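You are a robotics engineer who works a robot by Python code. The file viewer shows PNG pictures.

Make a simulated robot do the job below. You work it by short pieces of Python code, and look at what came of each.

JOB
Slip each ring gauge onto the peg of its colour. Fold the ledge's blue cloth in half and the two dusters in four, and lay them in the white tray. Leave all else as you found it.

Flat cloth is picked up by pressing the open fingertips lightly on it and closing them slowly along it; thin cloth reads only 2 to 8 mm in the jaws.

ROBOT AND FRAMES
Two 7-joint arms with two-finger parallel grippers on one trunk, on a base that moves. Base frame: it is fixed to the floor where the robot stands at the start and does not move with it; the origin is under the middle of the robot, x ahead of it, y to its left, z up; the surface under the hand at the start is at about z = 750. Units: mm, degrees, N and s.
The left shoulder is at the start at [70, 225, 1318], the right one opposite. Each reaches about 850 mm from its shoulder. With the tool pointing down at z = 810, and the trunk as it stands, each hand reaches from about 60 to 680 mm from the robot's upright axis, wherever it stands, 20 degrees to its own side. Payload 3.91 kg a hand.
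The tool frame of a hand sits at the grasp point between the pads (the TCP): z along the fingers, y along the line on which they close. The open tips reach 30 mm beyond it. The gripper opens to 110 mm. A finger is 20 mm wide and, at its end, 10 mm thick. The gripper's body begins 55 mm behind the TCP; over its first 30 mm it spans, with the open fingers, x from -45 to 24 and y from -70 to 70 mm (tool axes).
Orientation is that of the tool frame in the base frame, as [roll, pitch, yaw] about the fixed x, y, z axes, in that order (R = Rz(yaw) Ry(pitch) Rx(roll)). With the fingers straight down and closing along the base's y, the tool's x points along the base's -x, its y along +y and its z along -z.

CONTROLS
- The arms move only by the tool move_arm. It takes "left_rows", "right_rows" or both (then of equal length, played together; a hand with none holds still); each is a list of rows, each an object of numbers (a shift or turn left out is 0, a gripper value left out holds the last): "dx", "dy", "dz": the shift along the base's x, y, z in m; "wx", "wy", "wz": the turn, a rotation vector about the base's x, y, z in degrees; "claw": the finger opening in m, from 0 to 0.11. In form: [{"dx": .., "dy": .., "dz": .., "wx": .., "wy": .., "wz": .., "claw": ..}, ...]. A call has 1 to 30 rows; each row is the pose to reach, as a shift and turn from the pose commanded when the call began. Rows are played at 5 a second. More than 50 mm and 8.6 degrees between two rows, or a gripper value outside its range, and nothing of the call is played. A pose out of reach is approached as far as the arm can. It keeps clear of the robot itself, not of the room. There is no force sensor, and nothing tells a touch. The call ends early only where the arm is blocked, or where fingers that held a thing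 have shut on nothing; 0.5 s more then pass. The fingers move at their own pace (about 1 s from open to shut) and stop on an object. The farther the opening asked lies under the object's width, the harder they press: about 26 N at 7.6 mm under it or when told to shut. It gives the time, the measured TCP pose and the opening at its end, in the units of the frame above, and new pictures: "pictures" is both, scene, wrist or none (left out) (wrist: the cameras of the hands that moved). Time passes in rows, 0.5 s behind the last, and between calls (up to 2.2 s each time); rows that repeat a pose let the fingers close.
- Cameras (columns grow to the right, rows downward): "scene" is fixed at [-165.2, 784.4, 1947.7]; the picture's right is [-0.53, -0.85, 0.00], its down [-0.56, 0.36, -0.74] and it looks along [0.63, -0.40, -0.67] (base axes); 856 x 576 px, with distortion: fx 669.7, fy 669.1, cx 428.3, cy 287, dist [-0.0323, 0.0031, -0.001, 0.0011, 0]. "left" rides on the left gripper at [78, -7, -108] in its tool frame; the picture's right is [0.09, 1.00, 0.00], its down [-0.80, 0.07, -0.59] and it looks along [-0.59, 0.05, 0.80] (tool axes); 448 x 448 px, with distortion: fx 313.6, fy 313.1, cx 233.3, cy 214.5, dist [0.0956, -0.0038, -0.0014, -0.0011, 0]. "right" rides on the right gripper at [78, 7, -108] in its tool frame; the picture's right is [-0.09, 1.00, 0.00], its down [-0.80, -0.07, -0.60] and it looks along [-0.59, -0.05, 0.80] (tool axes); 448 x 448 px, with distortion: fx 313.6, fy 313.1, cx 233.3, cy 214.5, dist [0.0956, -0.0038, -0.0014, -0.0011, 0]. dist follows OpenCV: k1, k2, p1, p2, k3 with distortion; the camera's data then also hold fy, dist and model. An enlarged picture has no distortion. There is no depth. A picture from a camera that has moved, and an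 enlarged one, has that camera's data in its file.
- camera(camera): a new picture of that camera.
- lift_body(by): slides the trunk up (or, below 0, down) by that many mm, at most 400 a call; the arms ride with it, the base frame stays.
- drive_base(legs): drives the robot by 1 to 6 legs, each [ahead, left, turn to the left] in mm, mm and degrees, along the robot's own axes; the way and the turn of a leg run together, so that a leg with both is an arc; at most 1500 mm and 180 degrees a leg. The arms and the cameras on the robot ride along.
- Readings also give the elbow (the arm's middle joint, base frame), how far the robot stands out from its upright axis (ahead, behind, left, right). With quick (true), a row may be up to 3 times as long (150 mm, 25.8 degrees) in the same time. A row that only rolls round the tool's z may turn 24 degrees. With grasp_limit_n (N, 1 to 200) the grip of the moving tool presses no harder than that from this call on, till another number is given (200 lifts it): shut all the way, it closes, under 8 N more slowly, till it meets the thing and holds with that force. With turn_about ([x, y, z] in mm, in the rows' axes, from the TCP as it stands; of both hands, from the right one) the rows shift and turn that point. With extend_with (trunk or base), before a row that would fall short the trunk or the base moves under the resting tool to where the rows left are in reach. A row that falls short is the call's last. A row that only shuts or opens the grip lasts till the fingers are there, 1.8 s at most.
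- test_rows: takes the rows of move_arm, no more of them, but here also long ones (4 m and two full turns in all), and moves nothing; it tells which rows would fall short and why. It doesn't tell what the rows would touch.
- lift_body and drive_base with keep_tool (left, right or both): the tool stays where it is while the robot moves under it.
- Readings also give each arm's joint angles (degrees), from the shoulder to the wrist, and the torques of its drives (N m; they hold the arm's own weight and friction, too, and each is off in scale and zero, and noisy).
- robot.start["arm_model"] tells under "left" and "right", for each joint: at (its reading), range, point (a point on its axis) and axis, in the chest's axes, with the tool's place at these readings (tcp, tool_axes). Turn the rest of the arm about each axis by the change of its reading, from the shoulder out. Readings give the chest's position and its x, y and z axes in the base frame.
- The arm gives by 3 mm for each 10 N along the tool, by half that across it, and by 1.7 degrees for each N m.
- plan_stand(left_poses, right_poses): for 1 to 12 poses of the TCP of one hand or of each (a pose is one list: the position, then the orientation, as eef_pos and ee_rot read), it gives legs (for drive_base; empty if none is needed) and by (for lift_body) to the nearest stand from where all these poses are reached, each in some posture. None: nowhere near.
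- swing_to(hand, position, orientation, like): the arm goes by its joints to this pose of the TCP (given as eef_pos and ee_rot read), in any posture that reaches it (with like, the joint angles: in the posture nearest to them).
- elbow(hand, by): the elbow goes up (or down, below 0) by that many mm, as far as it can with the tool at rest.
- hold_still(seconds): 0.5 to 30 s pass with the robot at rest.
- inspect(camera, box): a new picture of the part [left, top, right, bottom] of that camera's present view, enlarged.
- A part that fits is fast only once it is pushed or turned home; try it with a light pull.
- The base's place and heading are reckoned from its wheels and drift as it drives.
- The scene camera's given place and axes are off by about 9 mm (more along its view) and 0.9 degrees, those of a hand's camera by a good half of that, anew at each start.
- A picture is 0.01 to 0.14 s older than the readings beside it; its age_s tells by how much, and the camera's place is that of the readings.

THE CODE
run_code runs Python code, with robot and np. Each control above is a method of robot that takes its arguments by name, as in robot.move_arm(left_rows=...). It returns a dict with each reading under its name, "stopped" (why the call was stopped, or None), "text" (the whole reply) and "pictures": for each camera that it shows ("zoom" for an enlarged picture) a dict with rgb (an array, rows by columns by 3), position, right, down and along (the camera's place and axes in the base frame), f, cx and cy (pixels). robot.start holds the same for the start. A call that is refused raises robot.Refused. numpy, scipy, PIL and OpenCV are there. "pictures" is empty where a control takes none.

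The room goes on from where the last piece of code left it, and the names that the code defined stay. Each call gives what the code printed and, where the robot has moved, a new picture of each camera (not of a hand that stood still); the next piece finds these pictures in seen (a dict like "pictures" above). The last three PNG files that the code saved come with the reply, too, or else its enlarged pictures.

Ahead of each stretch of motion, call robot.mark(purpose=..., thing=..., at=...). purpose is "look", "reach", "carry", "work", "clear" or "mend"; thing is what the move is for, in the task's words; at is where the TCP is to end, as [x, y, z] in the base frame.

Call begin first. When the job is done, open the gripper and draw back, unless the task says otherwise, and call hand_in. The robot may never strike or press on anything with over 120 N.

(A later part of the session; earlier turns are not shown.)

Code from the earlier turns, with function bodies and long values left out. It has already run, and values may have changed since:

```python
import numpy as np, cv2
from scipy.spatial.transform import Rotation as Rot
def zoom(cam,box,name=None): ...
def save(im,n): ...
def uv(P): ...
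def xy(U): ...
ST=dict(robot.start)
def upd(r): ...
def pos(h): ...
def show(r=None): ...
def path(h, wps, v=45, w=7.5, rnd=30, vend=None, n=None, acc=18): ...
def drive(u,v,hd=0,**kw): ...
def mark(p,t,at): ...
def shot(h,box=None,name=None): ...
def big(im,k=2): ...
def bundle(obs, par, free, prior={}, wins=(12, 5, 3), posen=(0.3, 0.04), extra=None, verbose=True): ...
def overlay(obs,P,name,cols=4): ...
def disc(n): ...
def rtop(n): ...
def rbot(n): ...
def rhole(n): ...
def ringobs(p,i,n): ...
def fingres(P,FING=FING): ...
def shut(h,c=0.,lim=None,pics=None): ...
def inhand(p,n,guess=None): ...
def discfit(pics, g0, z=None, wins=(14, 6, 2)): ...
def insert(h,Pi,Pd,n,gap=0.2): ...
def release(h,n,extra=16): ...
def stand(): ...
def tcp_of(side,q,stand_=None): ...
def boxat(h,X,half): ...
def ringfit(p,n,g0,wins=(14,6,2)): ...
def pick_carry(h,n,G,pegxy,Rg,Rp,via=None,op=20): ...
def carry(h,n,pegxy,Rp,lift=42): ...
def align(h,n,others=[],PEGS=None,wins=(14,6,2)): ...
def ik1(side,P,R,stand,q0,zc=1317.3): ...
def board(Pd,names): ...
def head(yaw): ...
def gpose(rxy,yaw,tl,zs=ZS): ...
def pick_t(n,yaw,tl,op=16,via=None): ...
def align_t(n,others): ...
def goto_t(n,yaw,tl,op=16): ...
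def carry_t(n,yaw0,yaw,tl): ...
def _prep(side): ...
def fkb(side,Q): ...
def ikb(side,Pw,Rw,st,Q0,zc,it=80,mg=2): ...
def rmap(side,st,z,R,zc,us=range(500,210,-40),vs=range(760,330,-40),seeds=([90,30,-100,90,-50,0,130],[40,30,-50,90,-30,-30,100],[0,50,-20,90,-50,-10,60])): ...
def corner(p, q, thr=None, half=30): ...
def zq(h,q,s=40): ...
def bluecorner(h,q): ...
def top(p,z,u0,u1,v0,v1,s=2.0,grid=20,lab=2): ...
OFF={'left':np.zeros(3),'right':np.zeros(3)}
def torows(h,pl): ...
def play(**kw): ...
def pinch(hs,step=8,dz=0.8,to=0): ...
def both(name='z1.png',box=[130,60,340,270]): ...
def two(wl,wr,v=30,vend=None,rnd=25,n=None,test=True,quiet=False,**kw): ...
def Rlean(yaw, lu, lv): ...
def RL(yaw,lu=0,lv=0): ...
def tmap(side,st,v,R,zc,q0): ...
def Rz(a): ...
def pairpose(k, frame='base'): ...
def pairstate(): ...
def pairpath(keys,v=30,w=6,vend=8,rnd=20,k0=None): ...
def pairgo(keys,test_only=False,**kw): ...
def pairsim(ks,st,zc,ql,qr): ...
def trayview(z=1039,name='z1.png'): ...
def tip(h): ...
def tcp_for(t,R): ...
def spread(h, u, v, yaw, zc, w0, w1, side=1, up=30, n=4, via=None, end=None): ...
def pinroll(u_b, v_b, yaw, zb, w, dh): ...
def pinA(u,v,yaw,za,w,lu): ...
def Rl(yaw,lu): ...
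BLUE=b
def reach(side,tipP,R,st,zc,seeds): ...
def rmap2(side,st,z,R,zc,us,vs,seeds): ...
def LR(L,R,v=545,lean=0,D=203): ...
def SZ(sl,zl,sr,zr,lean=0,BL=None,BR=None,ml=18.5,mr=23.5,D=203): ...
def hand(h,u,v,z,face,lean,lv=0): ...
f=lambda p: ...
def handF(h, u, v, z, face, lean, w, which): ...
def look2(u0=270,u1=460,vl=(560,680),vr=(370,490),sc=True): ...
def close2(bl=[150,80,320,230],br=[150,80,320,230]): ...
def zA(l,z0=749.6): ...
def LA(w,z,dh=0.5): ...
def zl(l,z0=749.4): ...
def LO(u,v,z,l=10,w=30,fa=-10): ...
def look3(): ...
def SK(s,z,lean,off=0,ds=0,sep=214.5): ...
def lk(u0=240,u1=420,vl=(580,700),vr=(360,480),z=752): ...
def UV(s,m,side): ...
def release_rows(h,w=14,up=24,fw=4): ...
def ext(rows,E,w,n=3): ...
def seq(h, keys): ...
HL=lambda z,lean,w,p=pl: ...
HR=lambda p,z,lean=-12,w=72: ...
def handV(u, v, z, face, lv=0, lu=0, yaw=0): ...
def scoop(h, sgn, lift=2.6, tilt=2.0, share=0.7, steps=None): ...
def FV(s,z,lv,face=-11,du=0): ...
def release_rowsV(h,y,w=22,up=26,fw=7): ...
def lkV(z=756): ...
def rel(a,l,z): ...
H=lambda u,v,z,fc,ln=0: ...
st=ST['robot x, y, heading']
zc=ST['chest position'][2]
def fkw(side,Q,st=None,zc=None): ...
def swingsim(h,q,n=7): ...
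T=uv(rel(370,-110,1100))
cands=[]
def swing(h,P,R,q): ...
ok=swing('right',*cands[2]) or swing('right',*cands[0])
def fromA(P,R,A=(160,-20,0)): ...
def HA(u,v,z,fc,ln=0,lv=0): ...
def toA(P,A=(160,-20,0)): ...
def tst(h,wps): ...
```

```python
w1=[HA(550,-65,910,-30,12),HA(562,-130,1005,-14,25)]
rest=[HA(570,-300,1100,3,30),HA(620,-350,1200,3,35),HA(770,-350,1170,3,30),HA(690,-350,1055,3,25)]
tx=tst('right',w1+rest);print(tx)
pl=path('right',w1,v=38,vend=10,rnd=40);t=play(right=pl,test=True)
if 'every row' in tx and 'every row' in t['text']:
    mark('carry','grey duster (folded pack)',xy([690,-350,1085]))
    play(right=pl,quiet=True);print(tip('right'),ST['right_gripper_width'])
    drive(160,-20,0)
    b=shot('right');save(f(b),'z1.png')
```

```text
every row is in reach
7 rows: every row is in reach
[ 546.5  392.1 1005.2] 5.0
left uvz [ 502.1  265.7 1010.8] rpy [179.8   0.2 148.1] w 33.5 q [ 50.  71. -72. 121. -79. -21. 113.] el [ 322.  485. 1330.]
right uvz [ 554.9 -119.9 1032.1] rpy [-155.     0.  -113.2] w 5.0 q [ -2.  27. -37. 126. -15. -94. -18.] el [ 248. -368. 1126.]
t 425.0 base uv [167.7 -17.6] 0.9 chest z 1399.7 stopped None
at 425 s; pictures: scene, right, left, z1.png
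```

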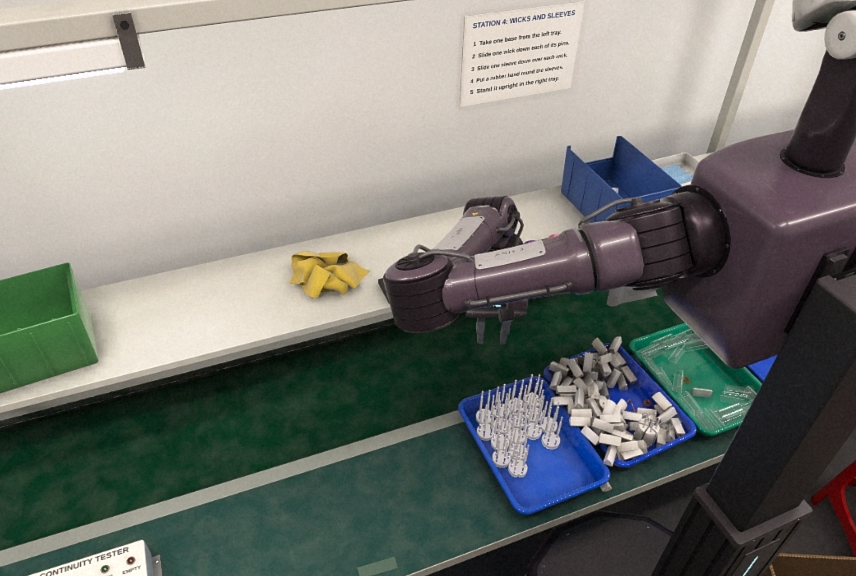

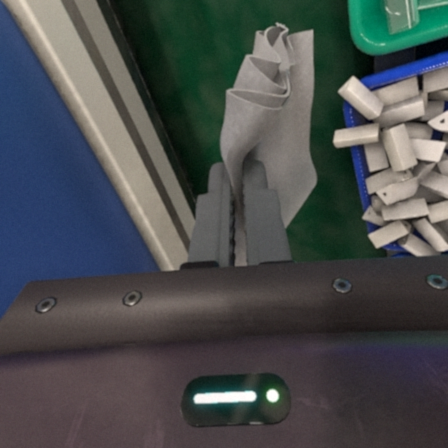

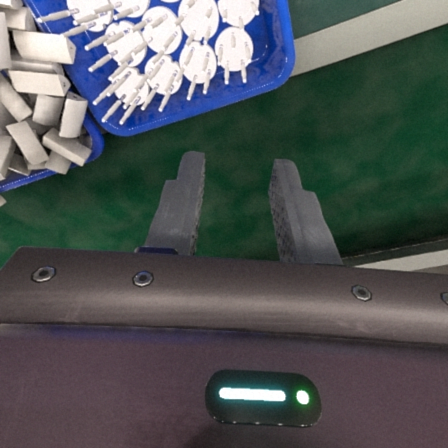

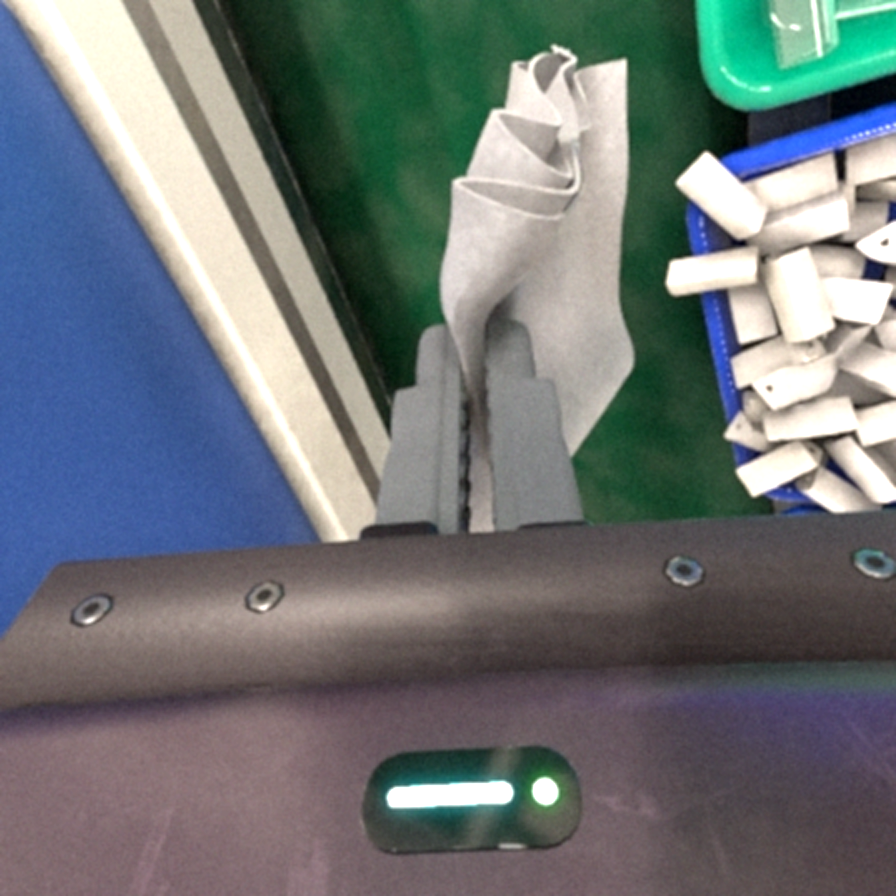

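```python
w=[H(562,-290,1095,3,30),H(600,-350,1195,3,35),H(745,-352,1180,3,29)]
pl=path('right',w,v=38,vend=8,rnd=45);t=play(right=pl,test=True)
if 'every row' in t['text']:
    play(right=pl);print(tip('right'))
    b=shot('right');save(f(b),'z1.png')
    save(cv2.convertScaleAbs(top(b,1044,620,880,-480,-220,3.5),alpha=1.2),'z2.png')
    s=zoom('scene',[620,100,760,230]);save(cv2.convertScaleAbs(big(s['rgb'],1.3),alpha=1.1),'z3.png')
```

```text
14 rows: every row is in reach
left uvz [ 502.4  266.3 1010.5] rpy [179.9   0.2 148.2] w 33.5 q [ 50.  71. -72. 122. -79. -21. 114.] el [ 321.  485. 1331.]
right uvz [ 731.3 -352.  1206.4] rpy [-151.     0.1  -96.7] w 5.0 q [  25.    8.    8.  109.   32. -109. -130.] el [ 383. -288. 1139.]
t 429.1 base uv [167.8 -17.7] 0.9 chest z 1399.5 stopped None
[ 745.8 -351.1 1180.2]
at 430 s; pictures: scene, right, z1.png, z2.png, z3.png
```

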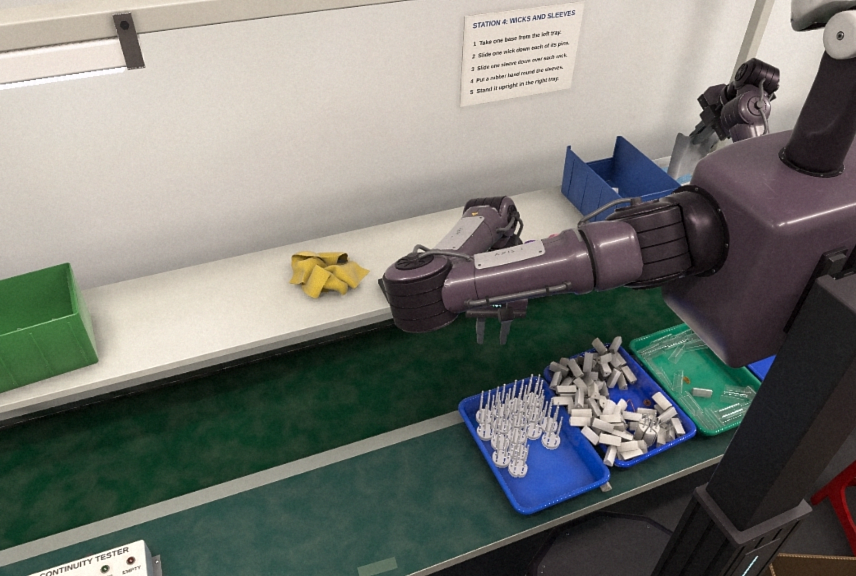

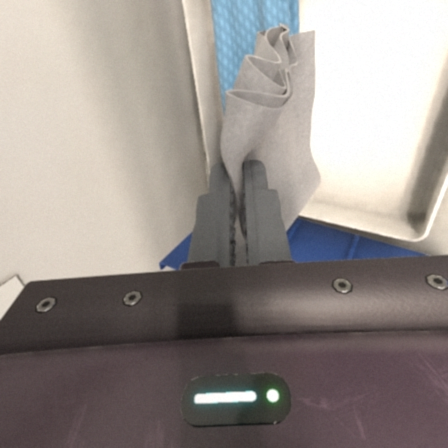

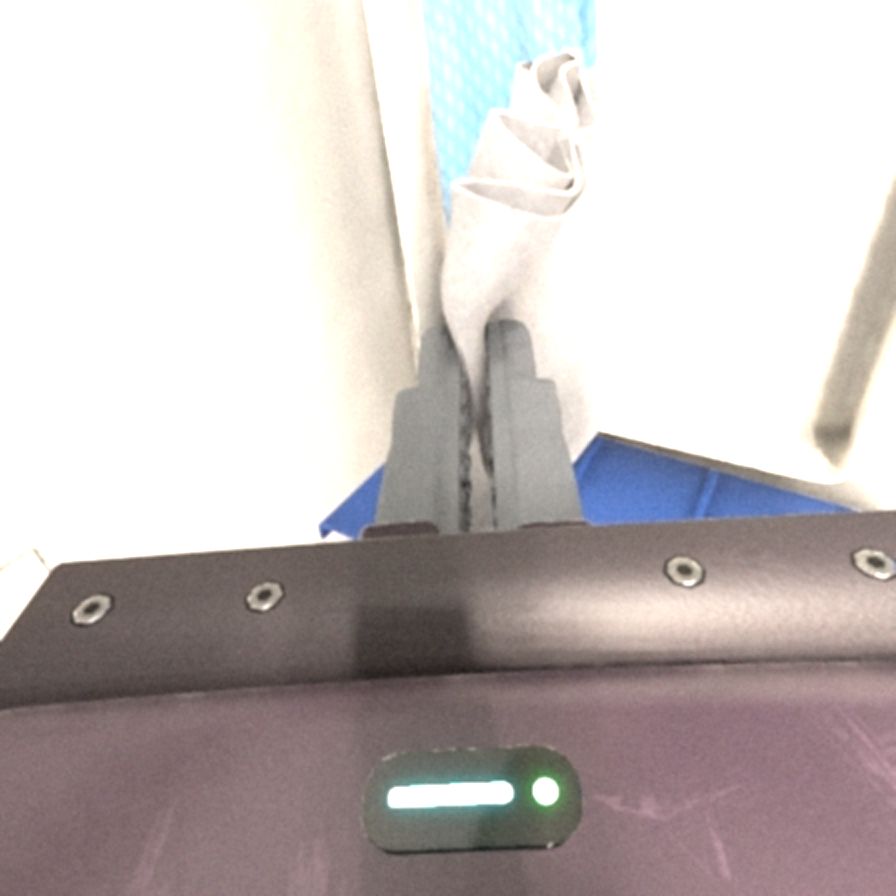

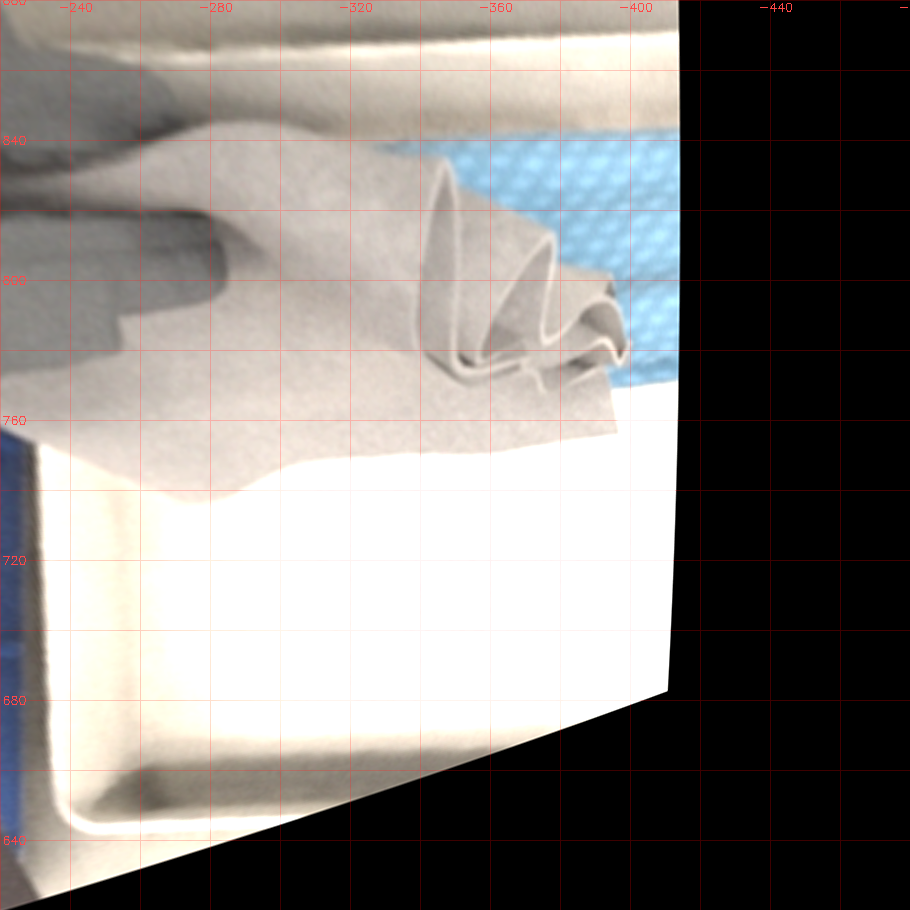

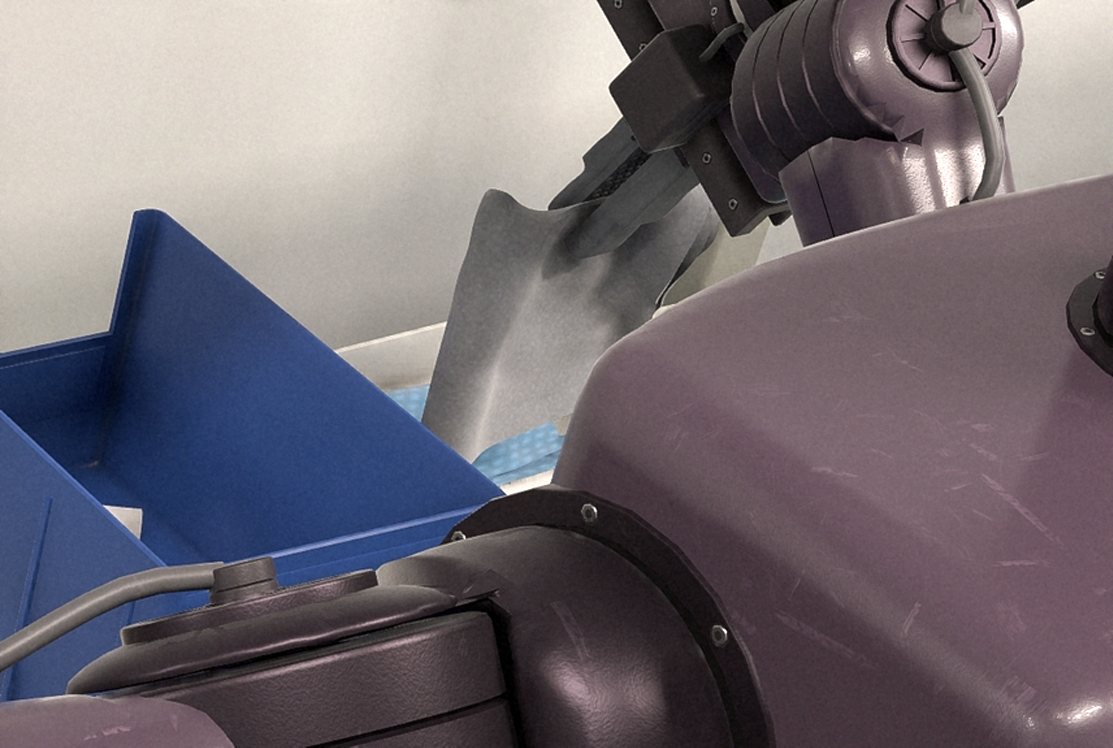

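```python
w=[H(776,-357,1150,3,30),H(776,-358,1134,3,30),H(748,-359,1122,3,32),H(724,-360,1103,3,34),H(709,-361,1078,3,36),H(704,-361,1064,3,36)]
pl=path('right',w,v=16,w=5,vend=5,rnd=12);t=play(right=pl,test=True)
def lkT(z=1048,k=1.0):
    b=shot('right');save(cv2.convertScaleAbs(big(b['rgb'],2),alpha=k),'z1.png')
    save(cv2.convertScaleAbs(top(b,z,630,870,-470,-230,4),alpha=k),'z2.png')
    s=zoom('scene',[640,120,740,210]);save(cv2.convertScaleAbs(big(s['rgb'],1.3),alpha=1.1),'z3.png');return b
if 'every row' in t['text']:
    play(right=pl);print(tip('right'));b=lkT()
```

```text
11 rows: right hand would fall short: row 9, 10, 11 (row 9: the arm would meet the robot's body; short by 5.0 mm and 0.0 degrees; another posture of the arm reaches the last pose; with extend_with the robot looks for a place from which the rows are in reach)
at 430 s; pictures: scene
```

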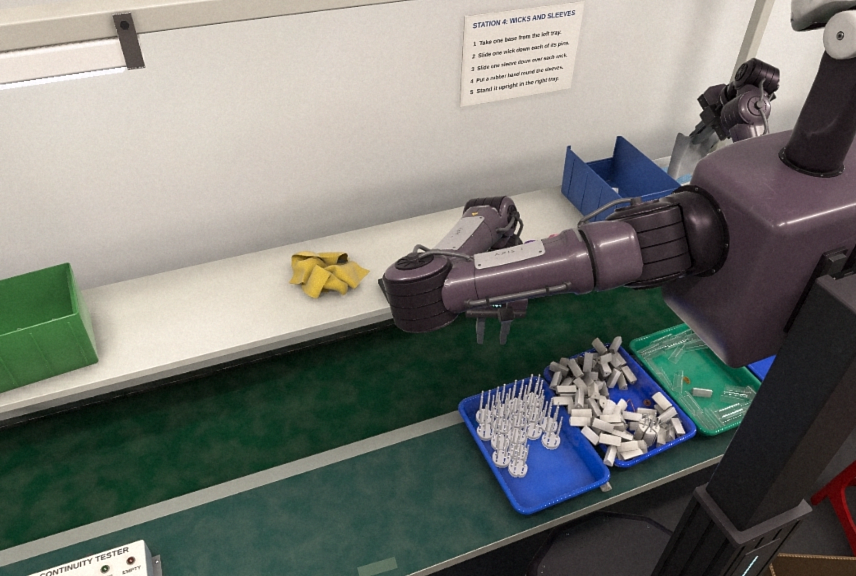

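```python
r=upd(robot.elbow(hand='right',by=170));print(r['stopped'],[l for l in r['text'].split('\n') if 'reach' in l]);show()
pl=path('right',w,v=16,w=5,vend=5,rnd=12);t=play(right=pl,test=True)
if 'every row' in t['text']:
    play(right=pl);print(tip('right'));b=lkT()
```

```text
None ['right hand out of reach, approached as far as the arm can: row 1']
left uvz [ 502.5  266.7 1010.6] rpy [179.9   0.2 148.2] w 33.5 q [ 50.  71. -72. 122. -79. -21. 114.] el [ 321.  485. 1331.]
right uvz [ 731.1 -351.4 1206.3] rpy [-151.     0.1  -96.8] w 5.0 q [  36.  -14.   38.  108.  -44. -110.  -88.] el [ 422. -181. 1170.]
t 431.7 base uv [167.8 -17.7] 0.9 chest z 1399.9 stopped None
11 rows: right hand would fall short: row 10, 11 (row 10: the arm would meet the robot's body; short by 15.0 mm and 1.0 degrees; another posture of the arm reaches the last pose; with extend_with the robot looks for a place from which the rows are in reach)
at 432 s; pictures: scene
```

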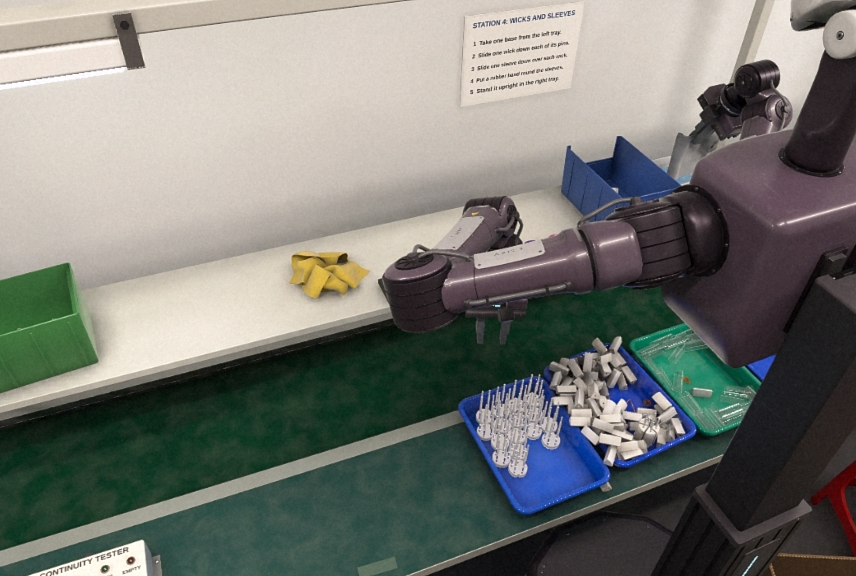

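```python
for L in (33,30,27,24):
    w=[H(776,-357,1150,3,29),H(776,-358,1134,3,29),H(748,-359,1122,3,(29+L)/2),H(724,-360,1103,3,L),H(709,-361,1078,3,L),H(702,-361,1056,3,L),H(680,-361,1085,3,L-3),H(700,-361,1120,3,L-5)]
    print(L);t=play(right=path('right',w,v=16,w=5,vend=5,rnd=12),test=True)
```

```text
33
17 rows: every row is in reach
30
17 rows: every row is in reach
27
16 rows: every row is in reach
24
16 rows: every row is in reach
at 432 s; pictures: scene
```

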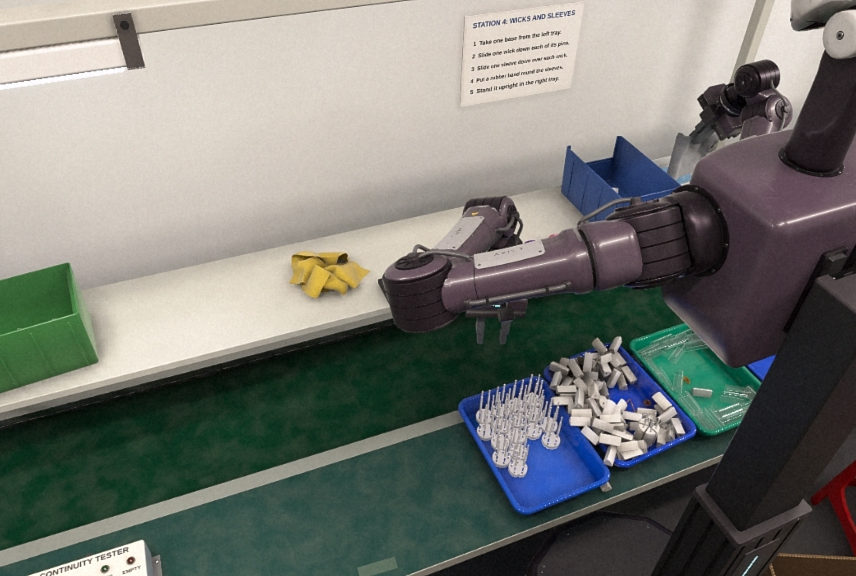

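```python
L=31
w=[H(776,-357,1150,3,29),H(776,-358,1134,3,29),H(748,-359,1122,3,30),H(724,-360,1103,3,L),H(709,-361,1078,3,L),H(704,-361,1064,3,L)]
pl=path('right',w,v=16,w=5,vend=5,rnd=12);t=play(right=pl,test=True)
if 'every row' in t['text']:
    mark('carry','grey duster (lay in the white tray)',w[-1][0])
    play(right=pl);print(tip('right'));b=lkT()
```

```text
11 rows: every row is in reach
left uvz [ 502.5  266.6 1010.4] rpy [179.9   0.2 148.2] w 33.5 q [ 50.  71. -72. 122. -79. -21. 114.] el [ 322.  485. 1330.]
right uvz [ 689.3 -361.5 1090.2] rpy [-149.1    0.1  -96.7] w 5.0 q [  10.  -10.   23.  113.   20.  -91. -138.] el [ 310. -196. 1111.]
t 436.5 base uv [167.8 -17.7] 0.9 chest z 1399.2 stopped None
[ 704.7 -360.6 1064.5]
at 437 s; pictures: scene, right, z1.png, z2.png, z3.png
```

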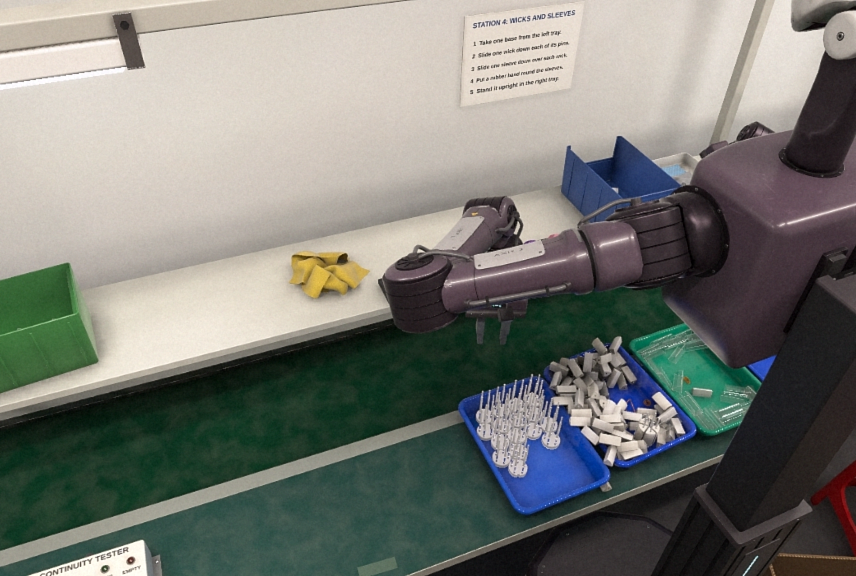

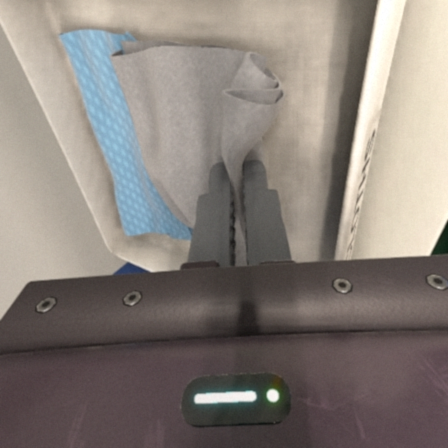

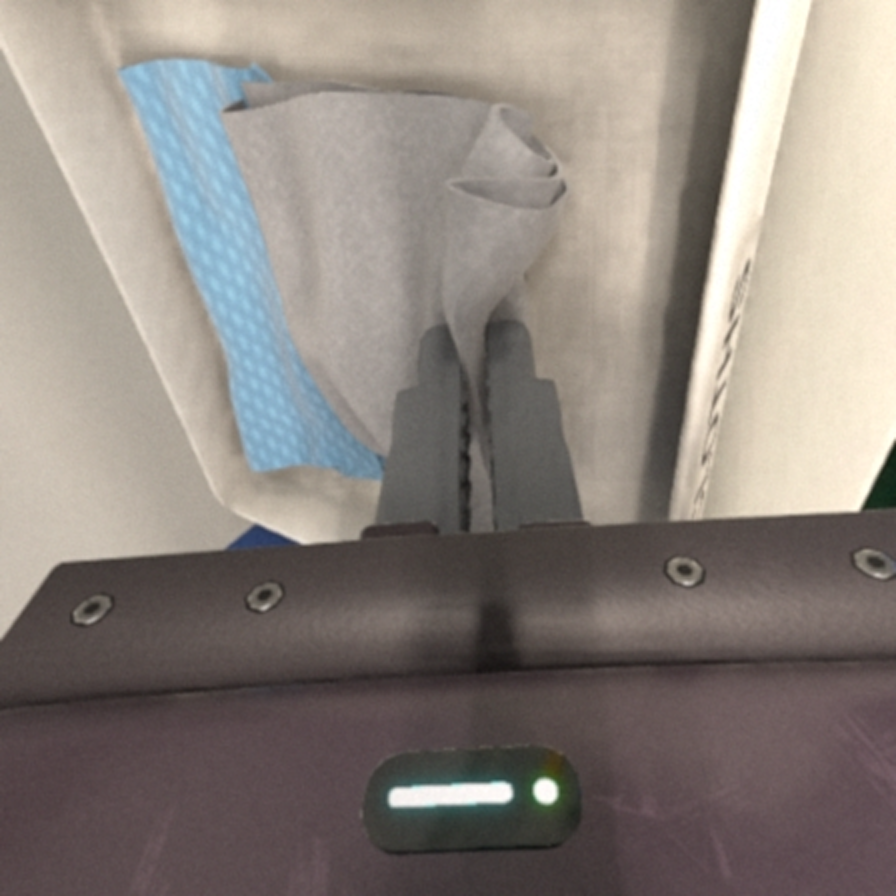

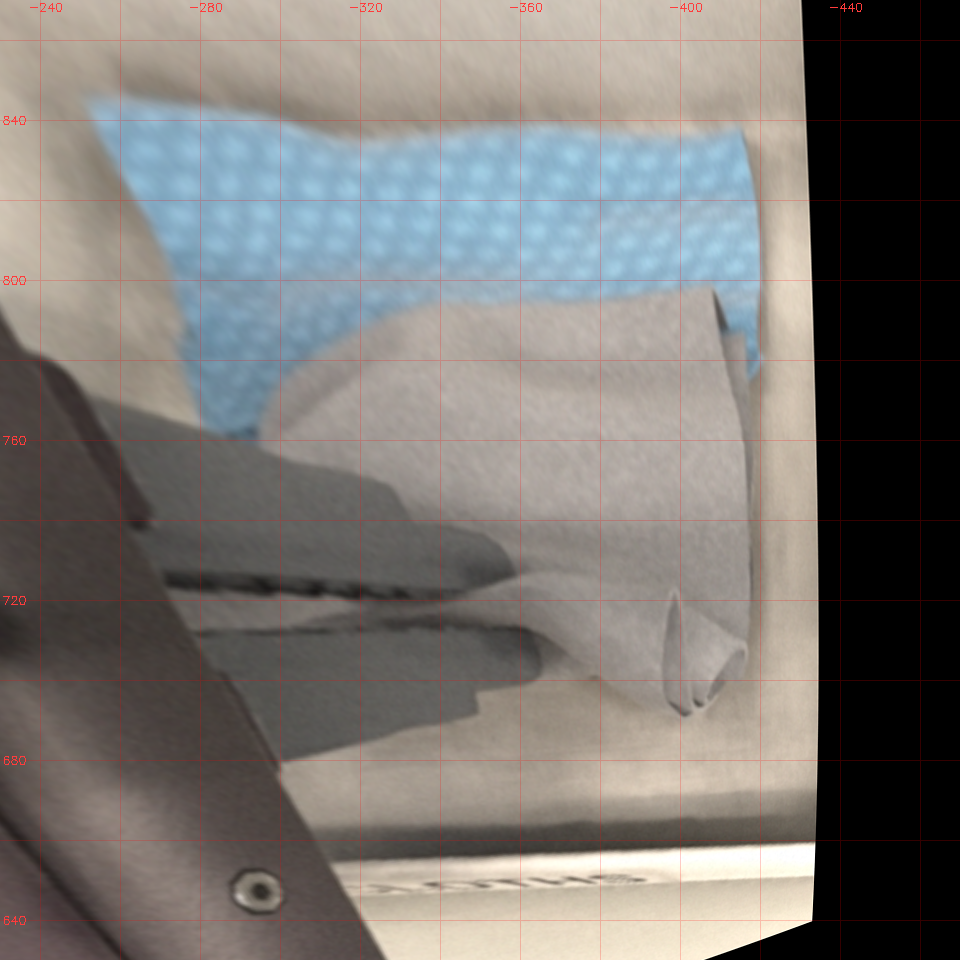

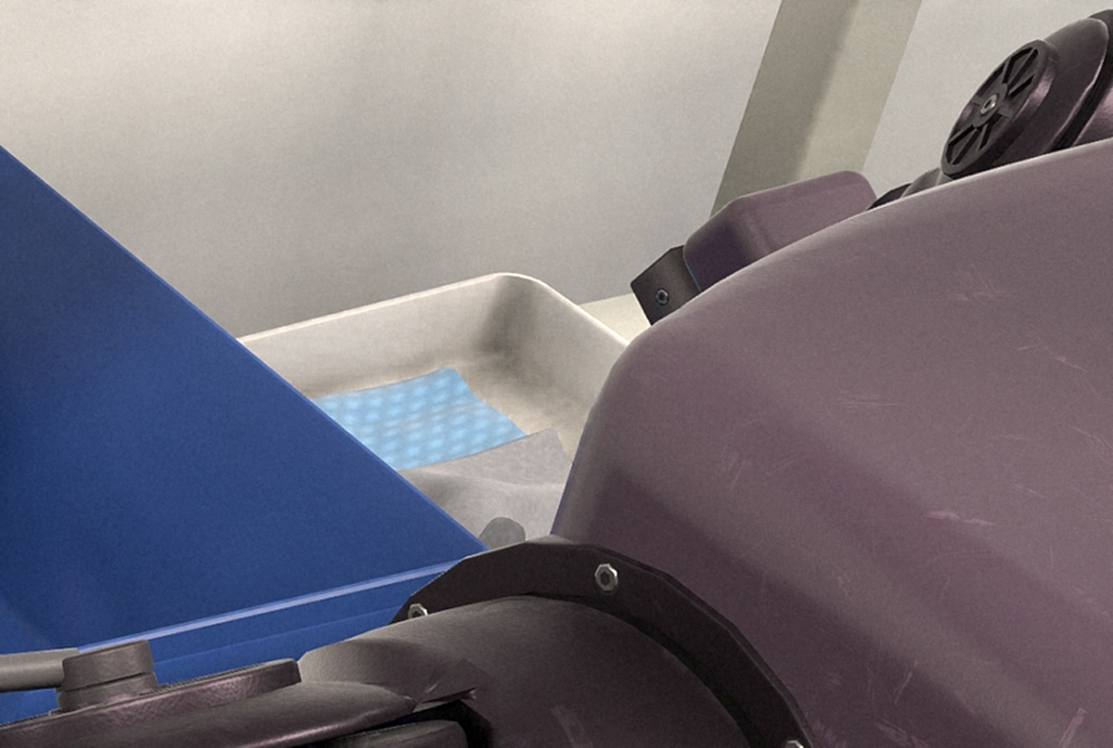

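```python
b=shot('right',[100,130,230,260]);save(cv2.convertScaleAbs(big(b['rgb'],2),alpha=1.2),'z1.png')
s=zoom('scene',[660,150,710,195]);save(cv2.convertScaleAbs(big(s['rgb'],1.3),alpha=1.1),'z2.png')
print(type(BLUE), BLUE.keys() if isinstance(BLUE,dict) else len(BLUE))
BB=BLUE if isinstance(BLUE,dict) else BLUE[0]
save(top(BB,1045,630,870,-470,-230,4),'z3.png')
```

```text
<class 'dict'> dict_keys(['position', 'right', 'down', 'along', 'f', 'cx', 'cy', 'age_s', 'rgb', 'tcp', 'R', 'hand', 'w', 'base'])
at 437 s; pictures: z1.png, z2.png, z3.png
```

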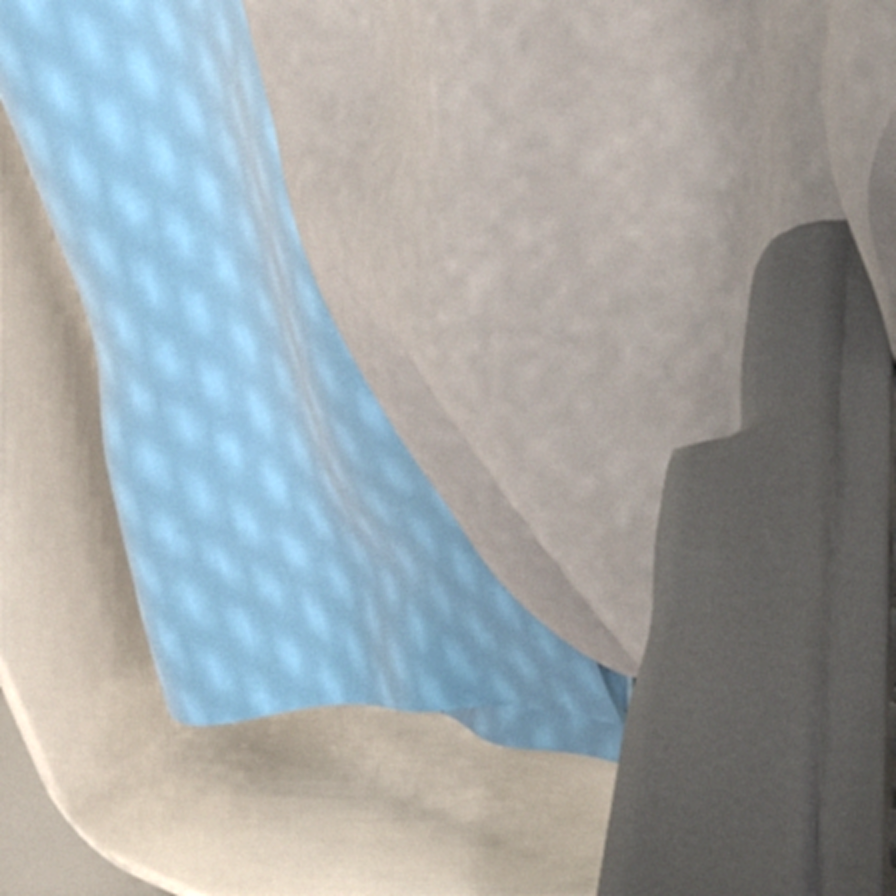

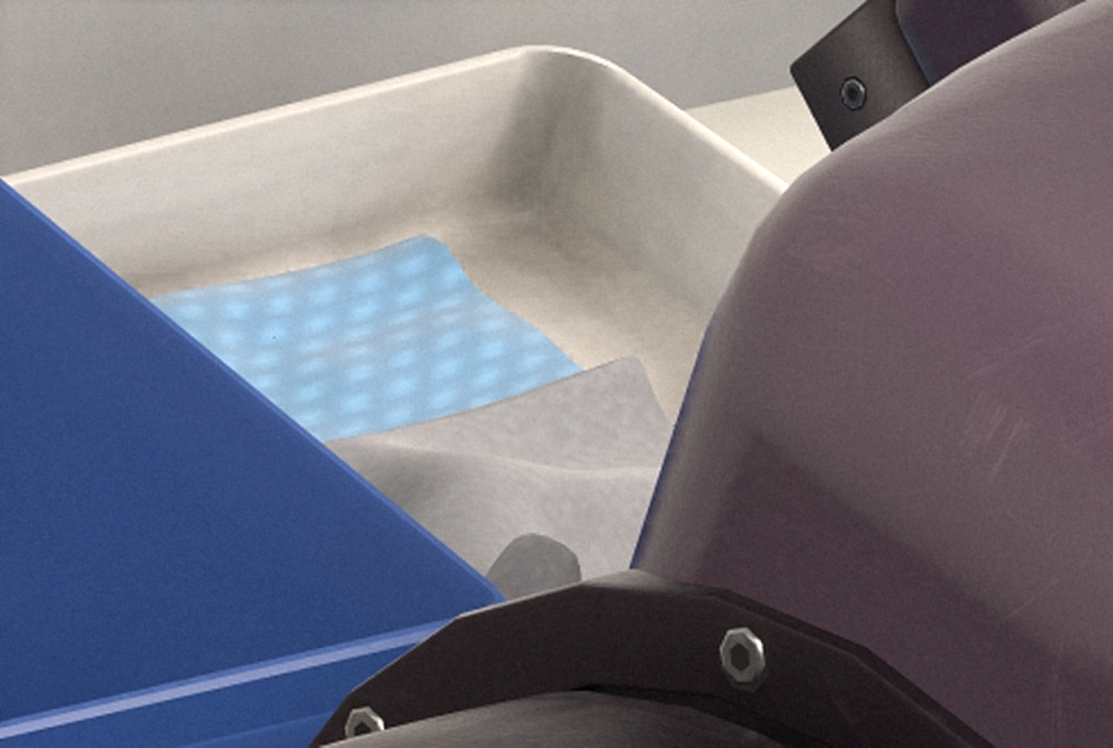

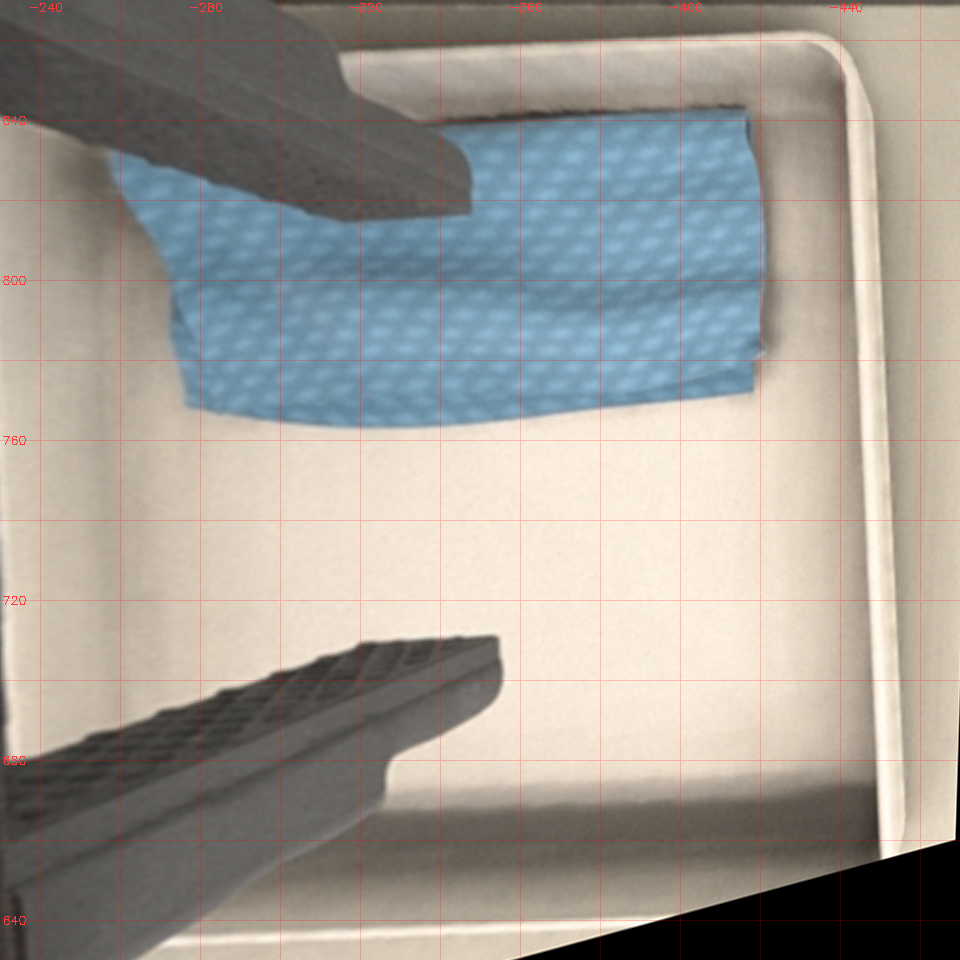

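```python
w=[H(692,-379,1067,3,29)]
pl=path('right',w,v=6,w=5,vend=5);t=play(right=pl,test=True)
if 'every row' in t['text']:
    mark('mend','grey duster (unroll corner)',w[-1][0])
    play(right=pl);print(tip('right'));b=lkT()
    b=shot('right',[90,110,240,260]);save(cv2.convertScaleAbs(big(b['rgb'],2),alpha=1.2),'z1.png')
```

```text
4 rows: every row is in reach
left uvz [ 502.3  266.4 1010.5] rpy [179.9   0.2 148.2] w 33.5 q [ 50.  71. -72. 122. -79. -21. 114.] el [ 322.  485. 1330.]
right uvz [ 676.8 -379.9 1093.6] rpy [-150.9   -0.3  -96.7] w 5.0 q [  10.   -9.   25.  114.   20.  -94. -138.] el [ 311. -207. 1110.]
t 437.6 base uv [167.8 -17.7] 0.9 chest z 1399.2 stopped None
[ 691.4 -379.3 1067.4]
at 438 s; pictures: scene, right, z2.png, z3.png, z1.png
```

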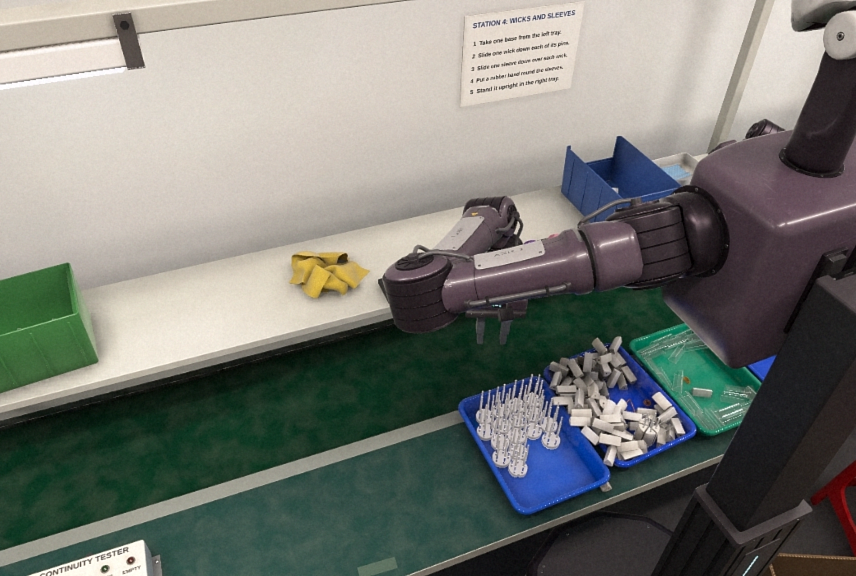

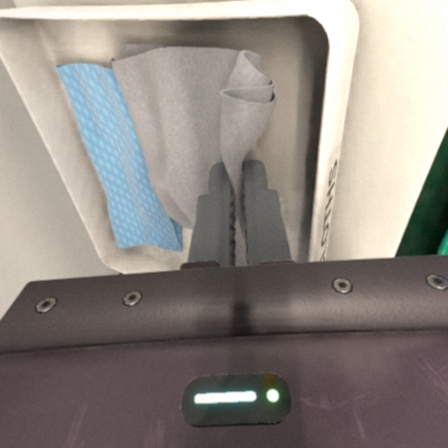

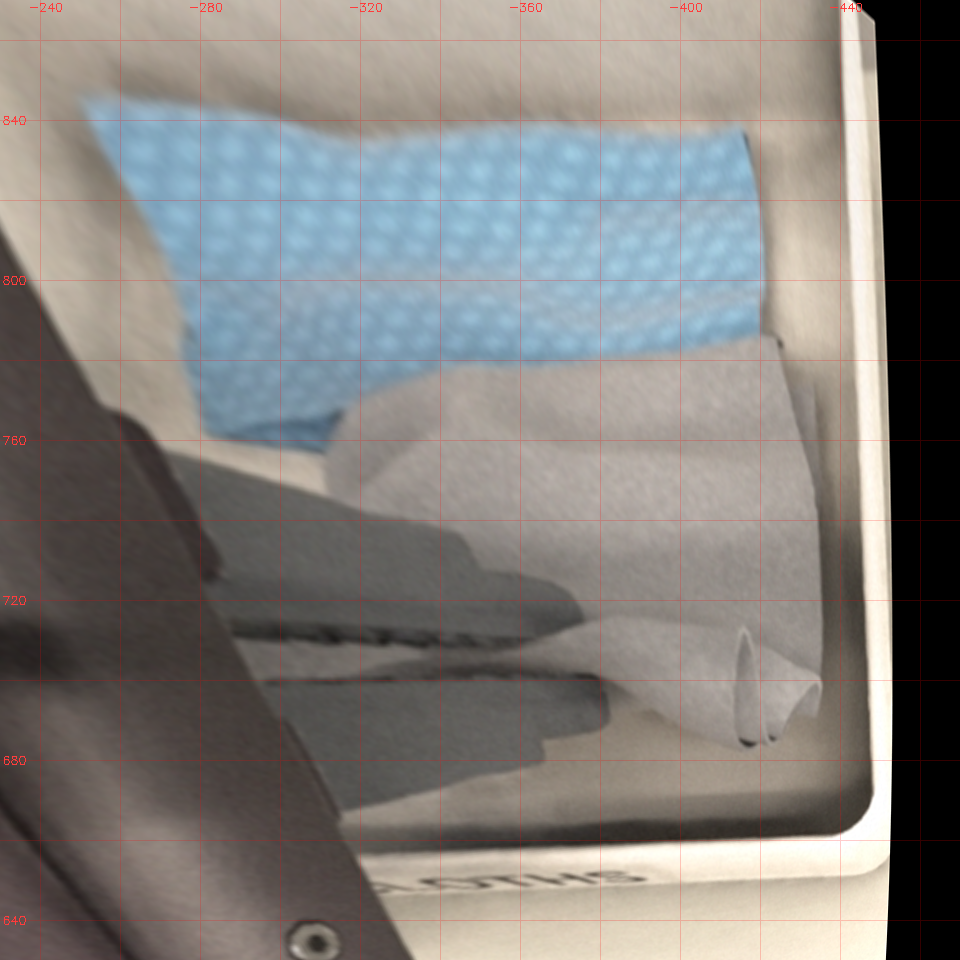

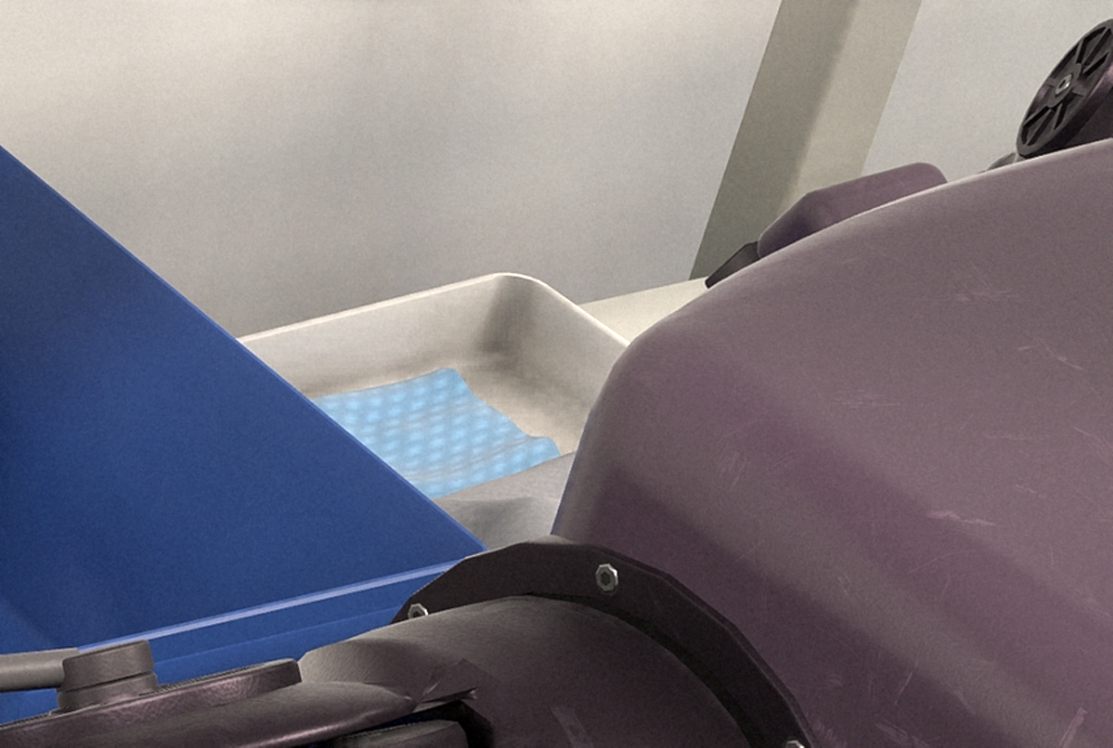

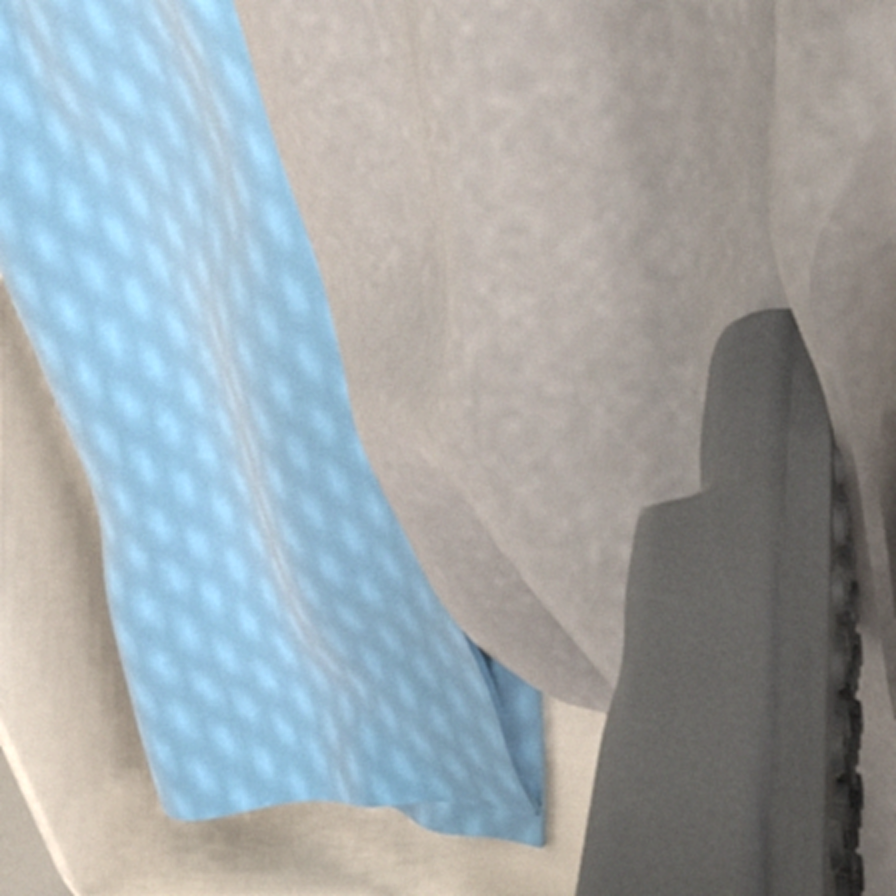

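```python
w=[H(705,-376,1100,3,30),H(740,-370,1145,3,32),H(800,-364,1166,3,36)]
pl=path('right',w,v=22,w=5,vend=6,rnd=25);t=play(right=pl,test=True)
if 'every row' in t['text']:
    mark('mend','grey duster (re-lay)',w[-1][0])
    play(right=pl);print(tip('right'))
    b=shot('right',[150,0,390,260]);save(cv2.convertScaleAbs(big(b['rgb'],2),alpha=1.0),'z1.png')
    s=zoom('scene',[640,105,730,195]);save(cv2.convertScaleAbs(big(s['rgb'],1.3),alpha=1.1),'z2.png')
```

```text
8 rows: every row is in reach
left uvz [ 502.4  266.4 1010.4] rpy [179.9   0.1 148.2] w 33.5 q [ 50.  71. -72. 122. -79. -21. 114.] el [ 321.  485. 1330.]
right uvz [ 782.4 -364.8 1189.6] rpy [-144.1    0.1  -96.8] w 4.8 q [  29.   -2.   19.  101.   18.  -95. -129.] el [ 401. -237. 1147.]
t 440.3 base uv [167.8 -17.7] 0.9 chest z 1399.2 stopped None
[ 800.  -363.9 1165.3]
at 440 s; pictures: scene, right, z1.png, z2.png
```

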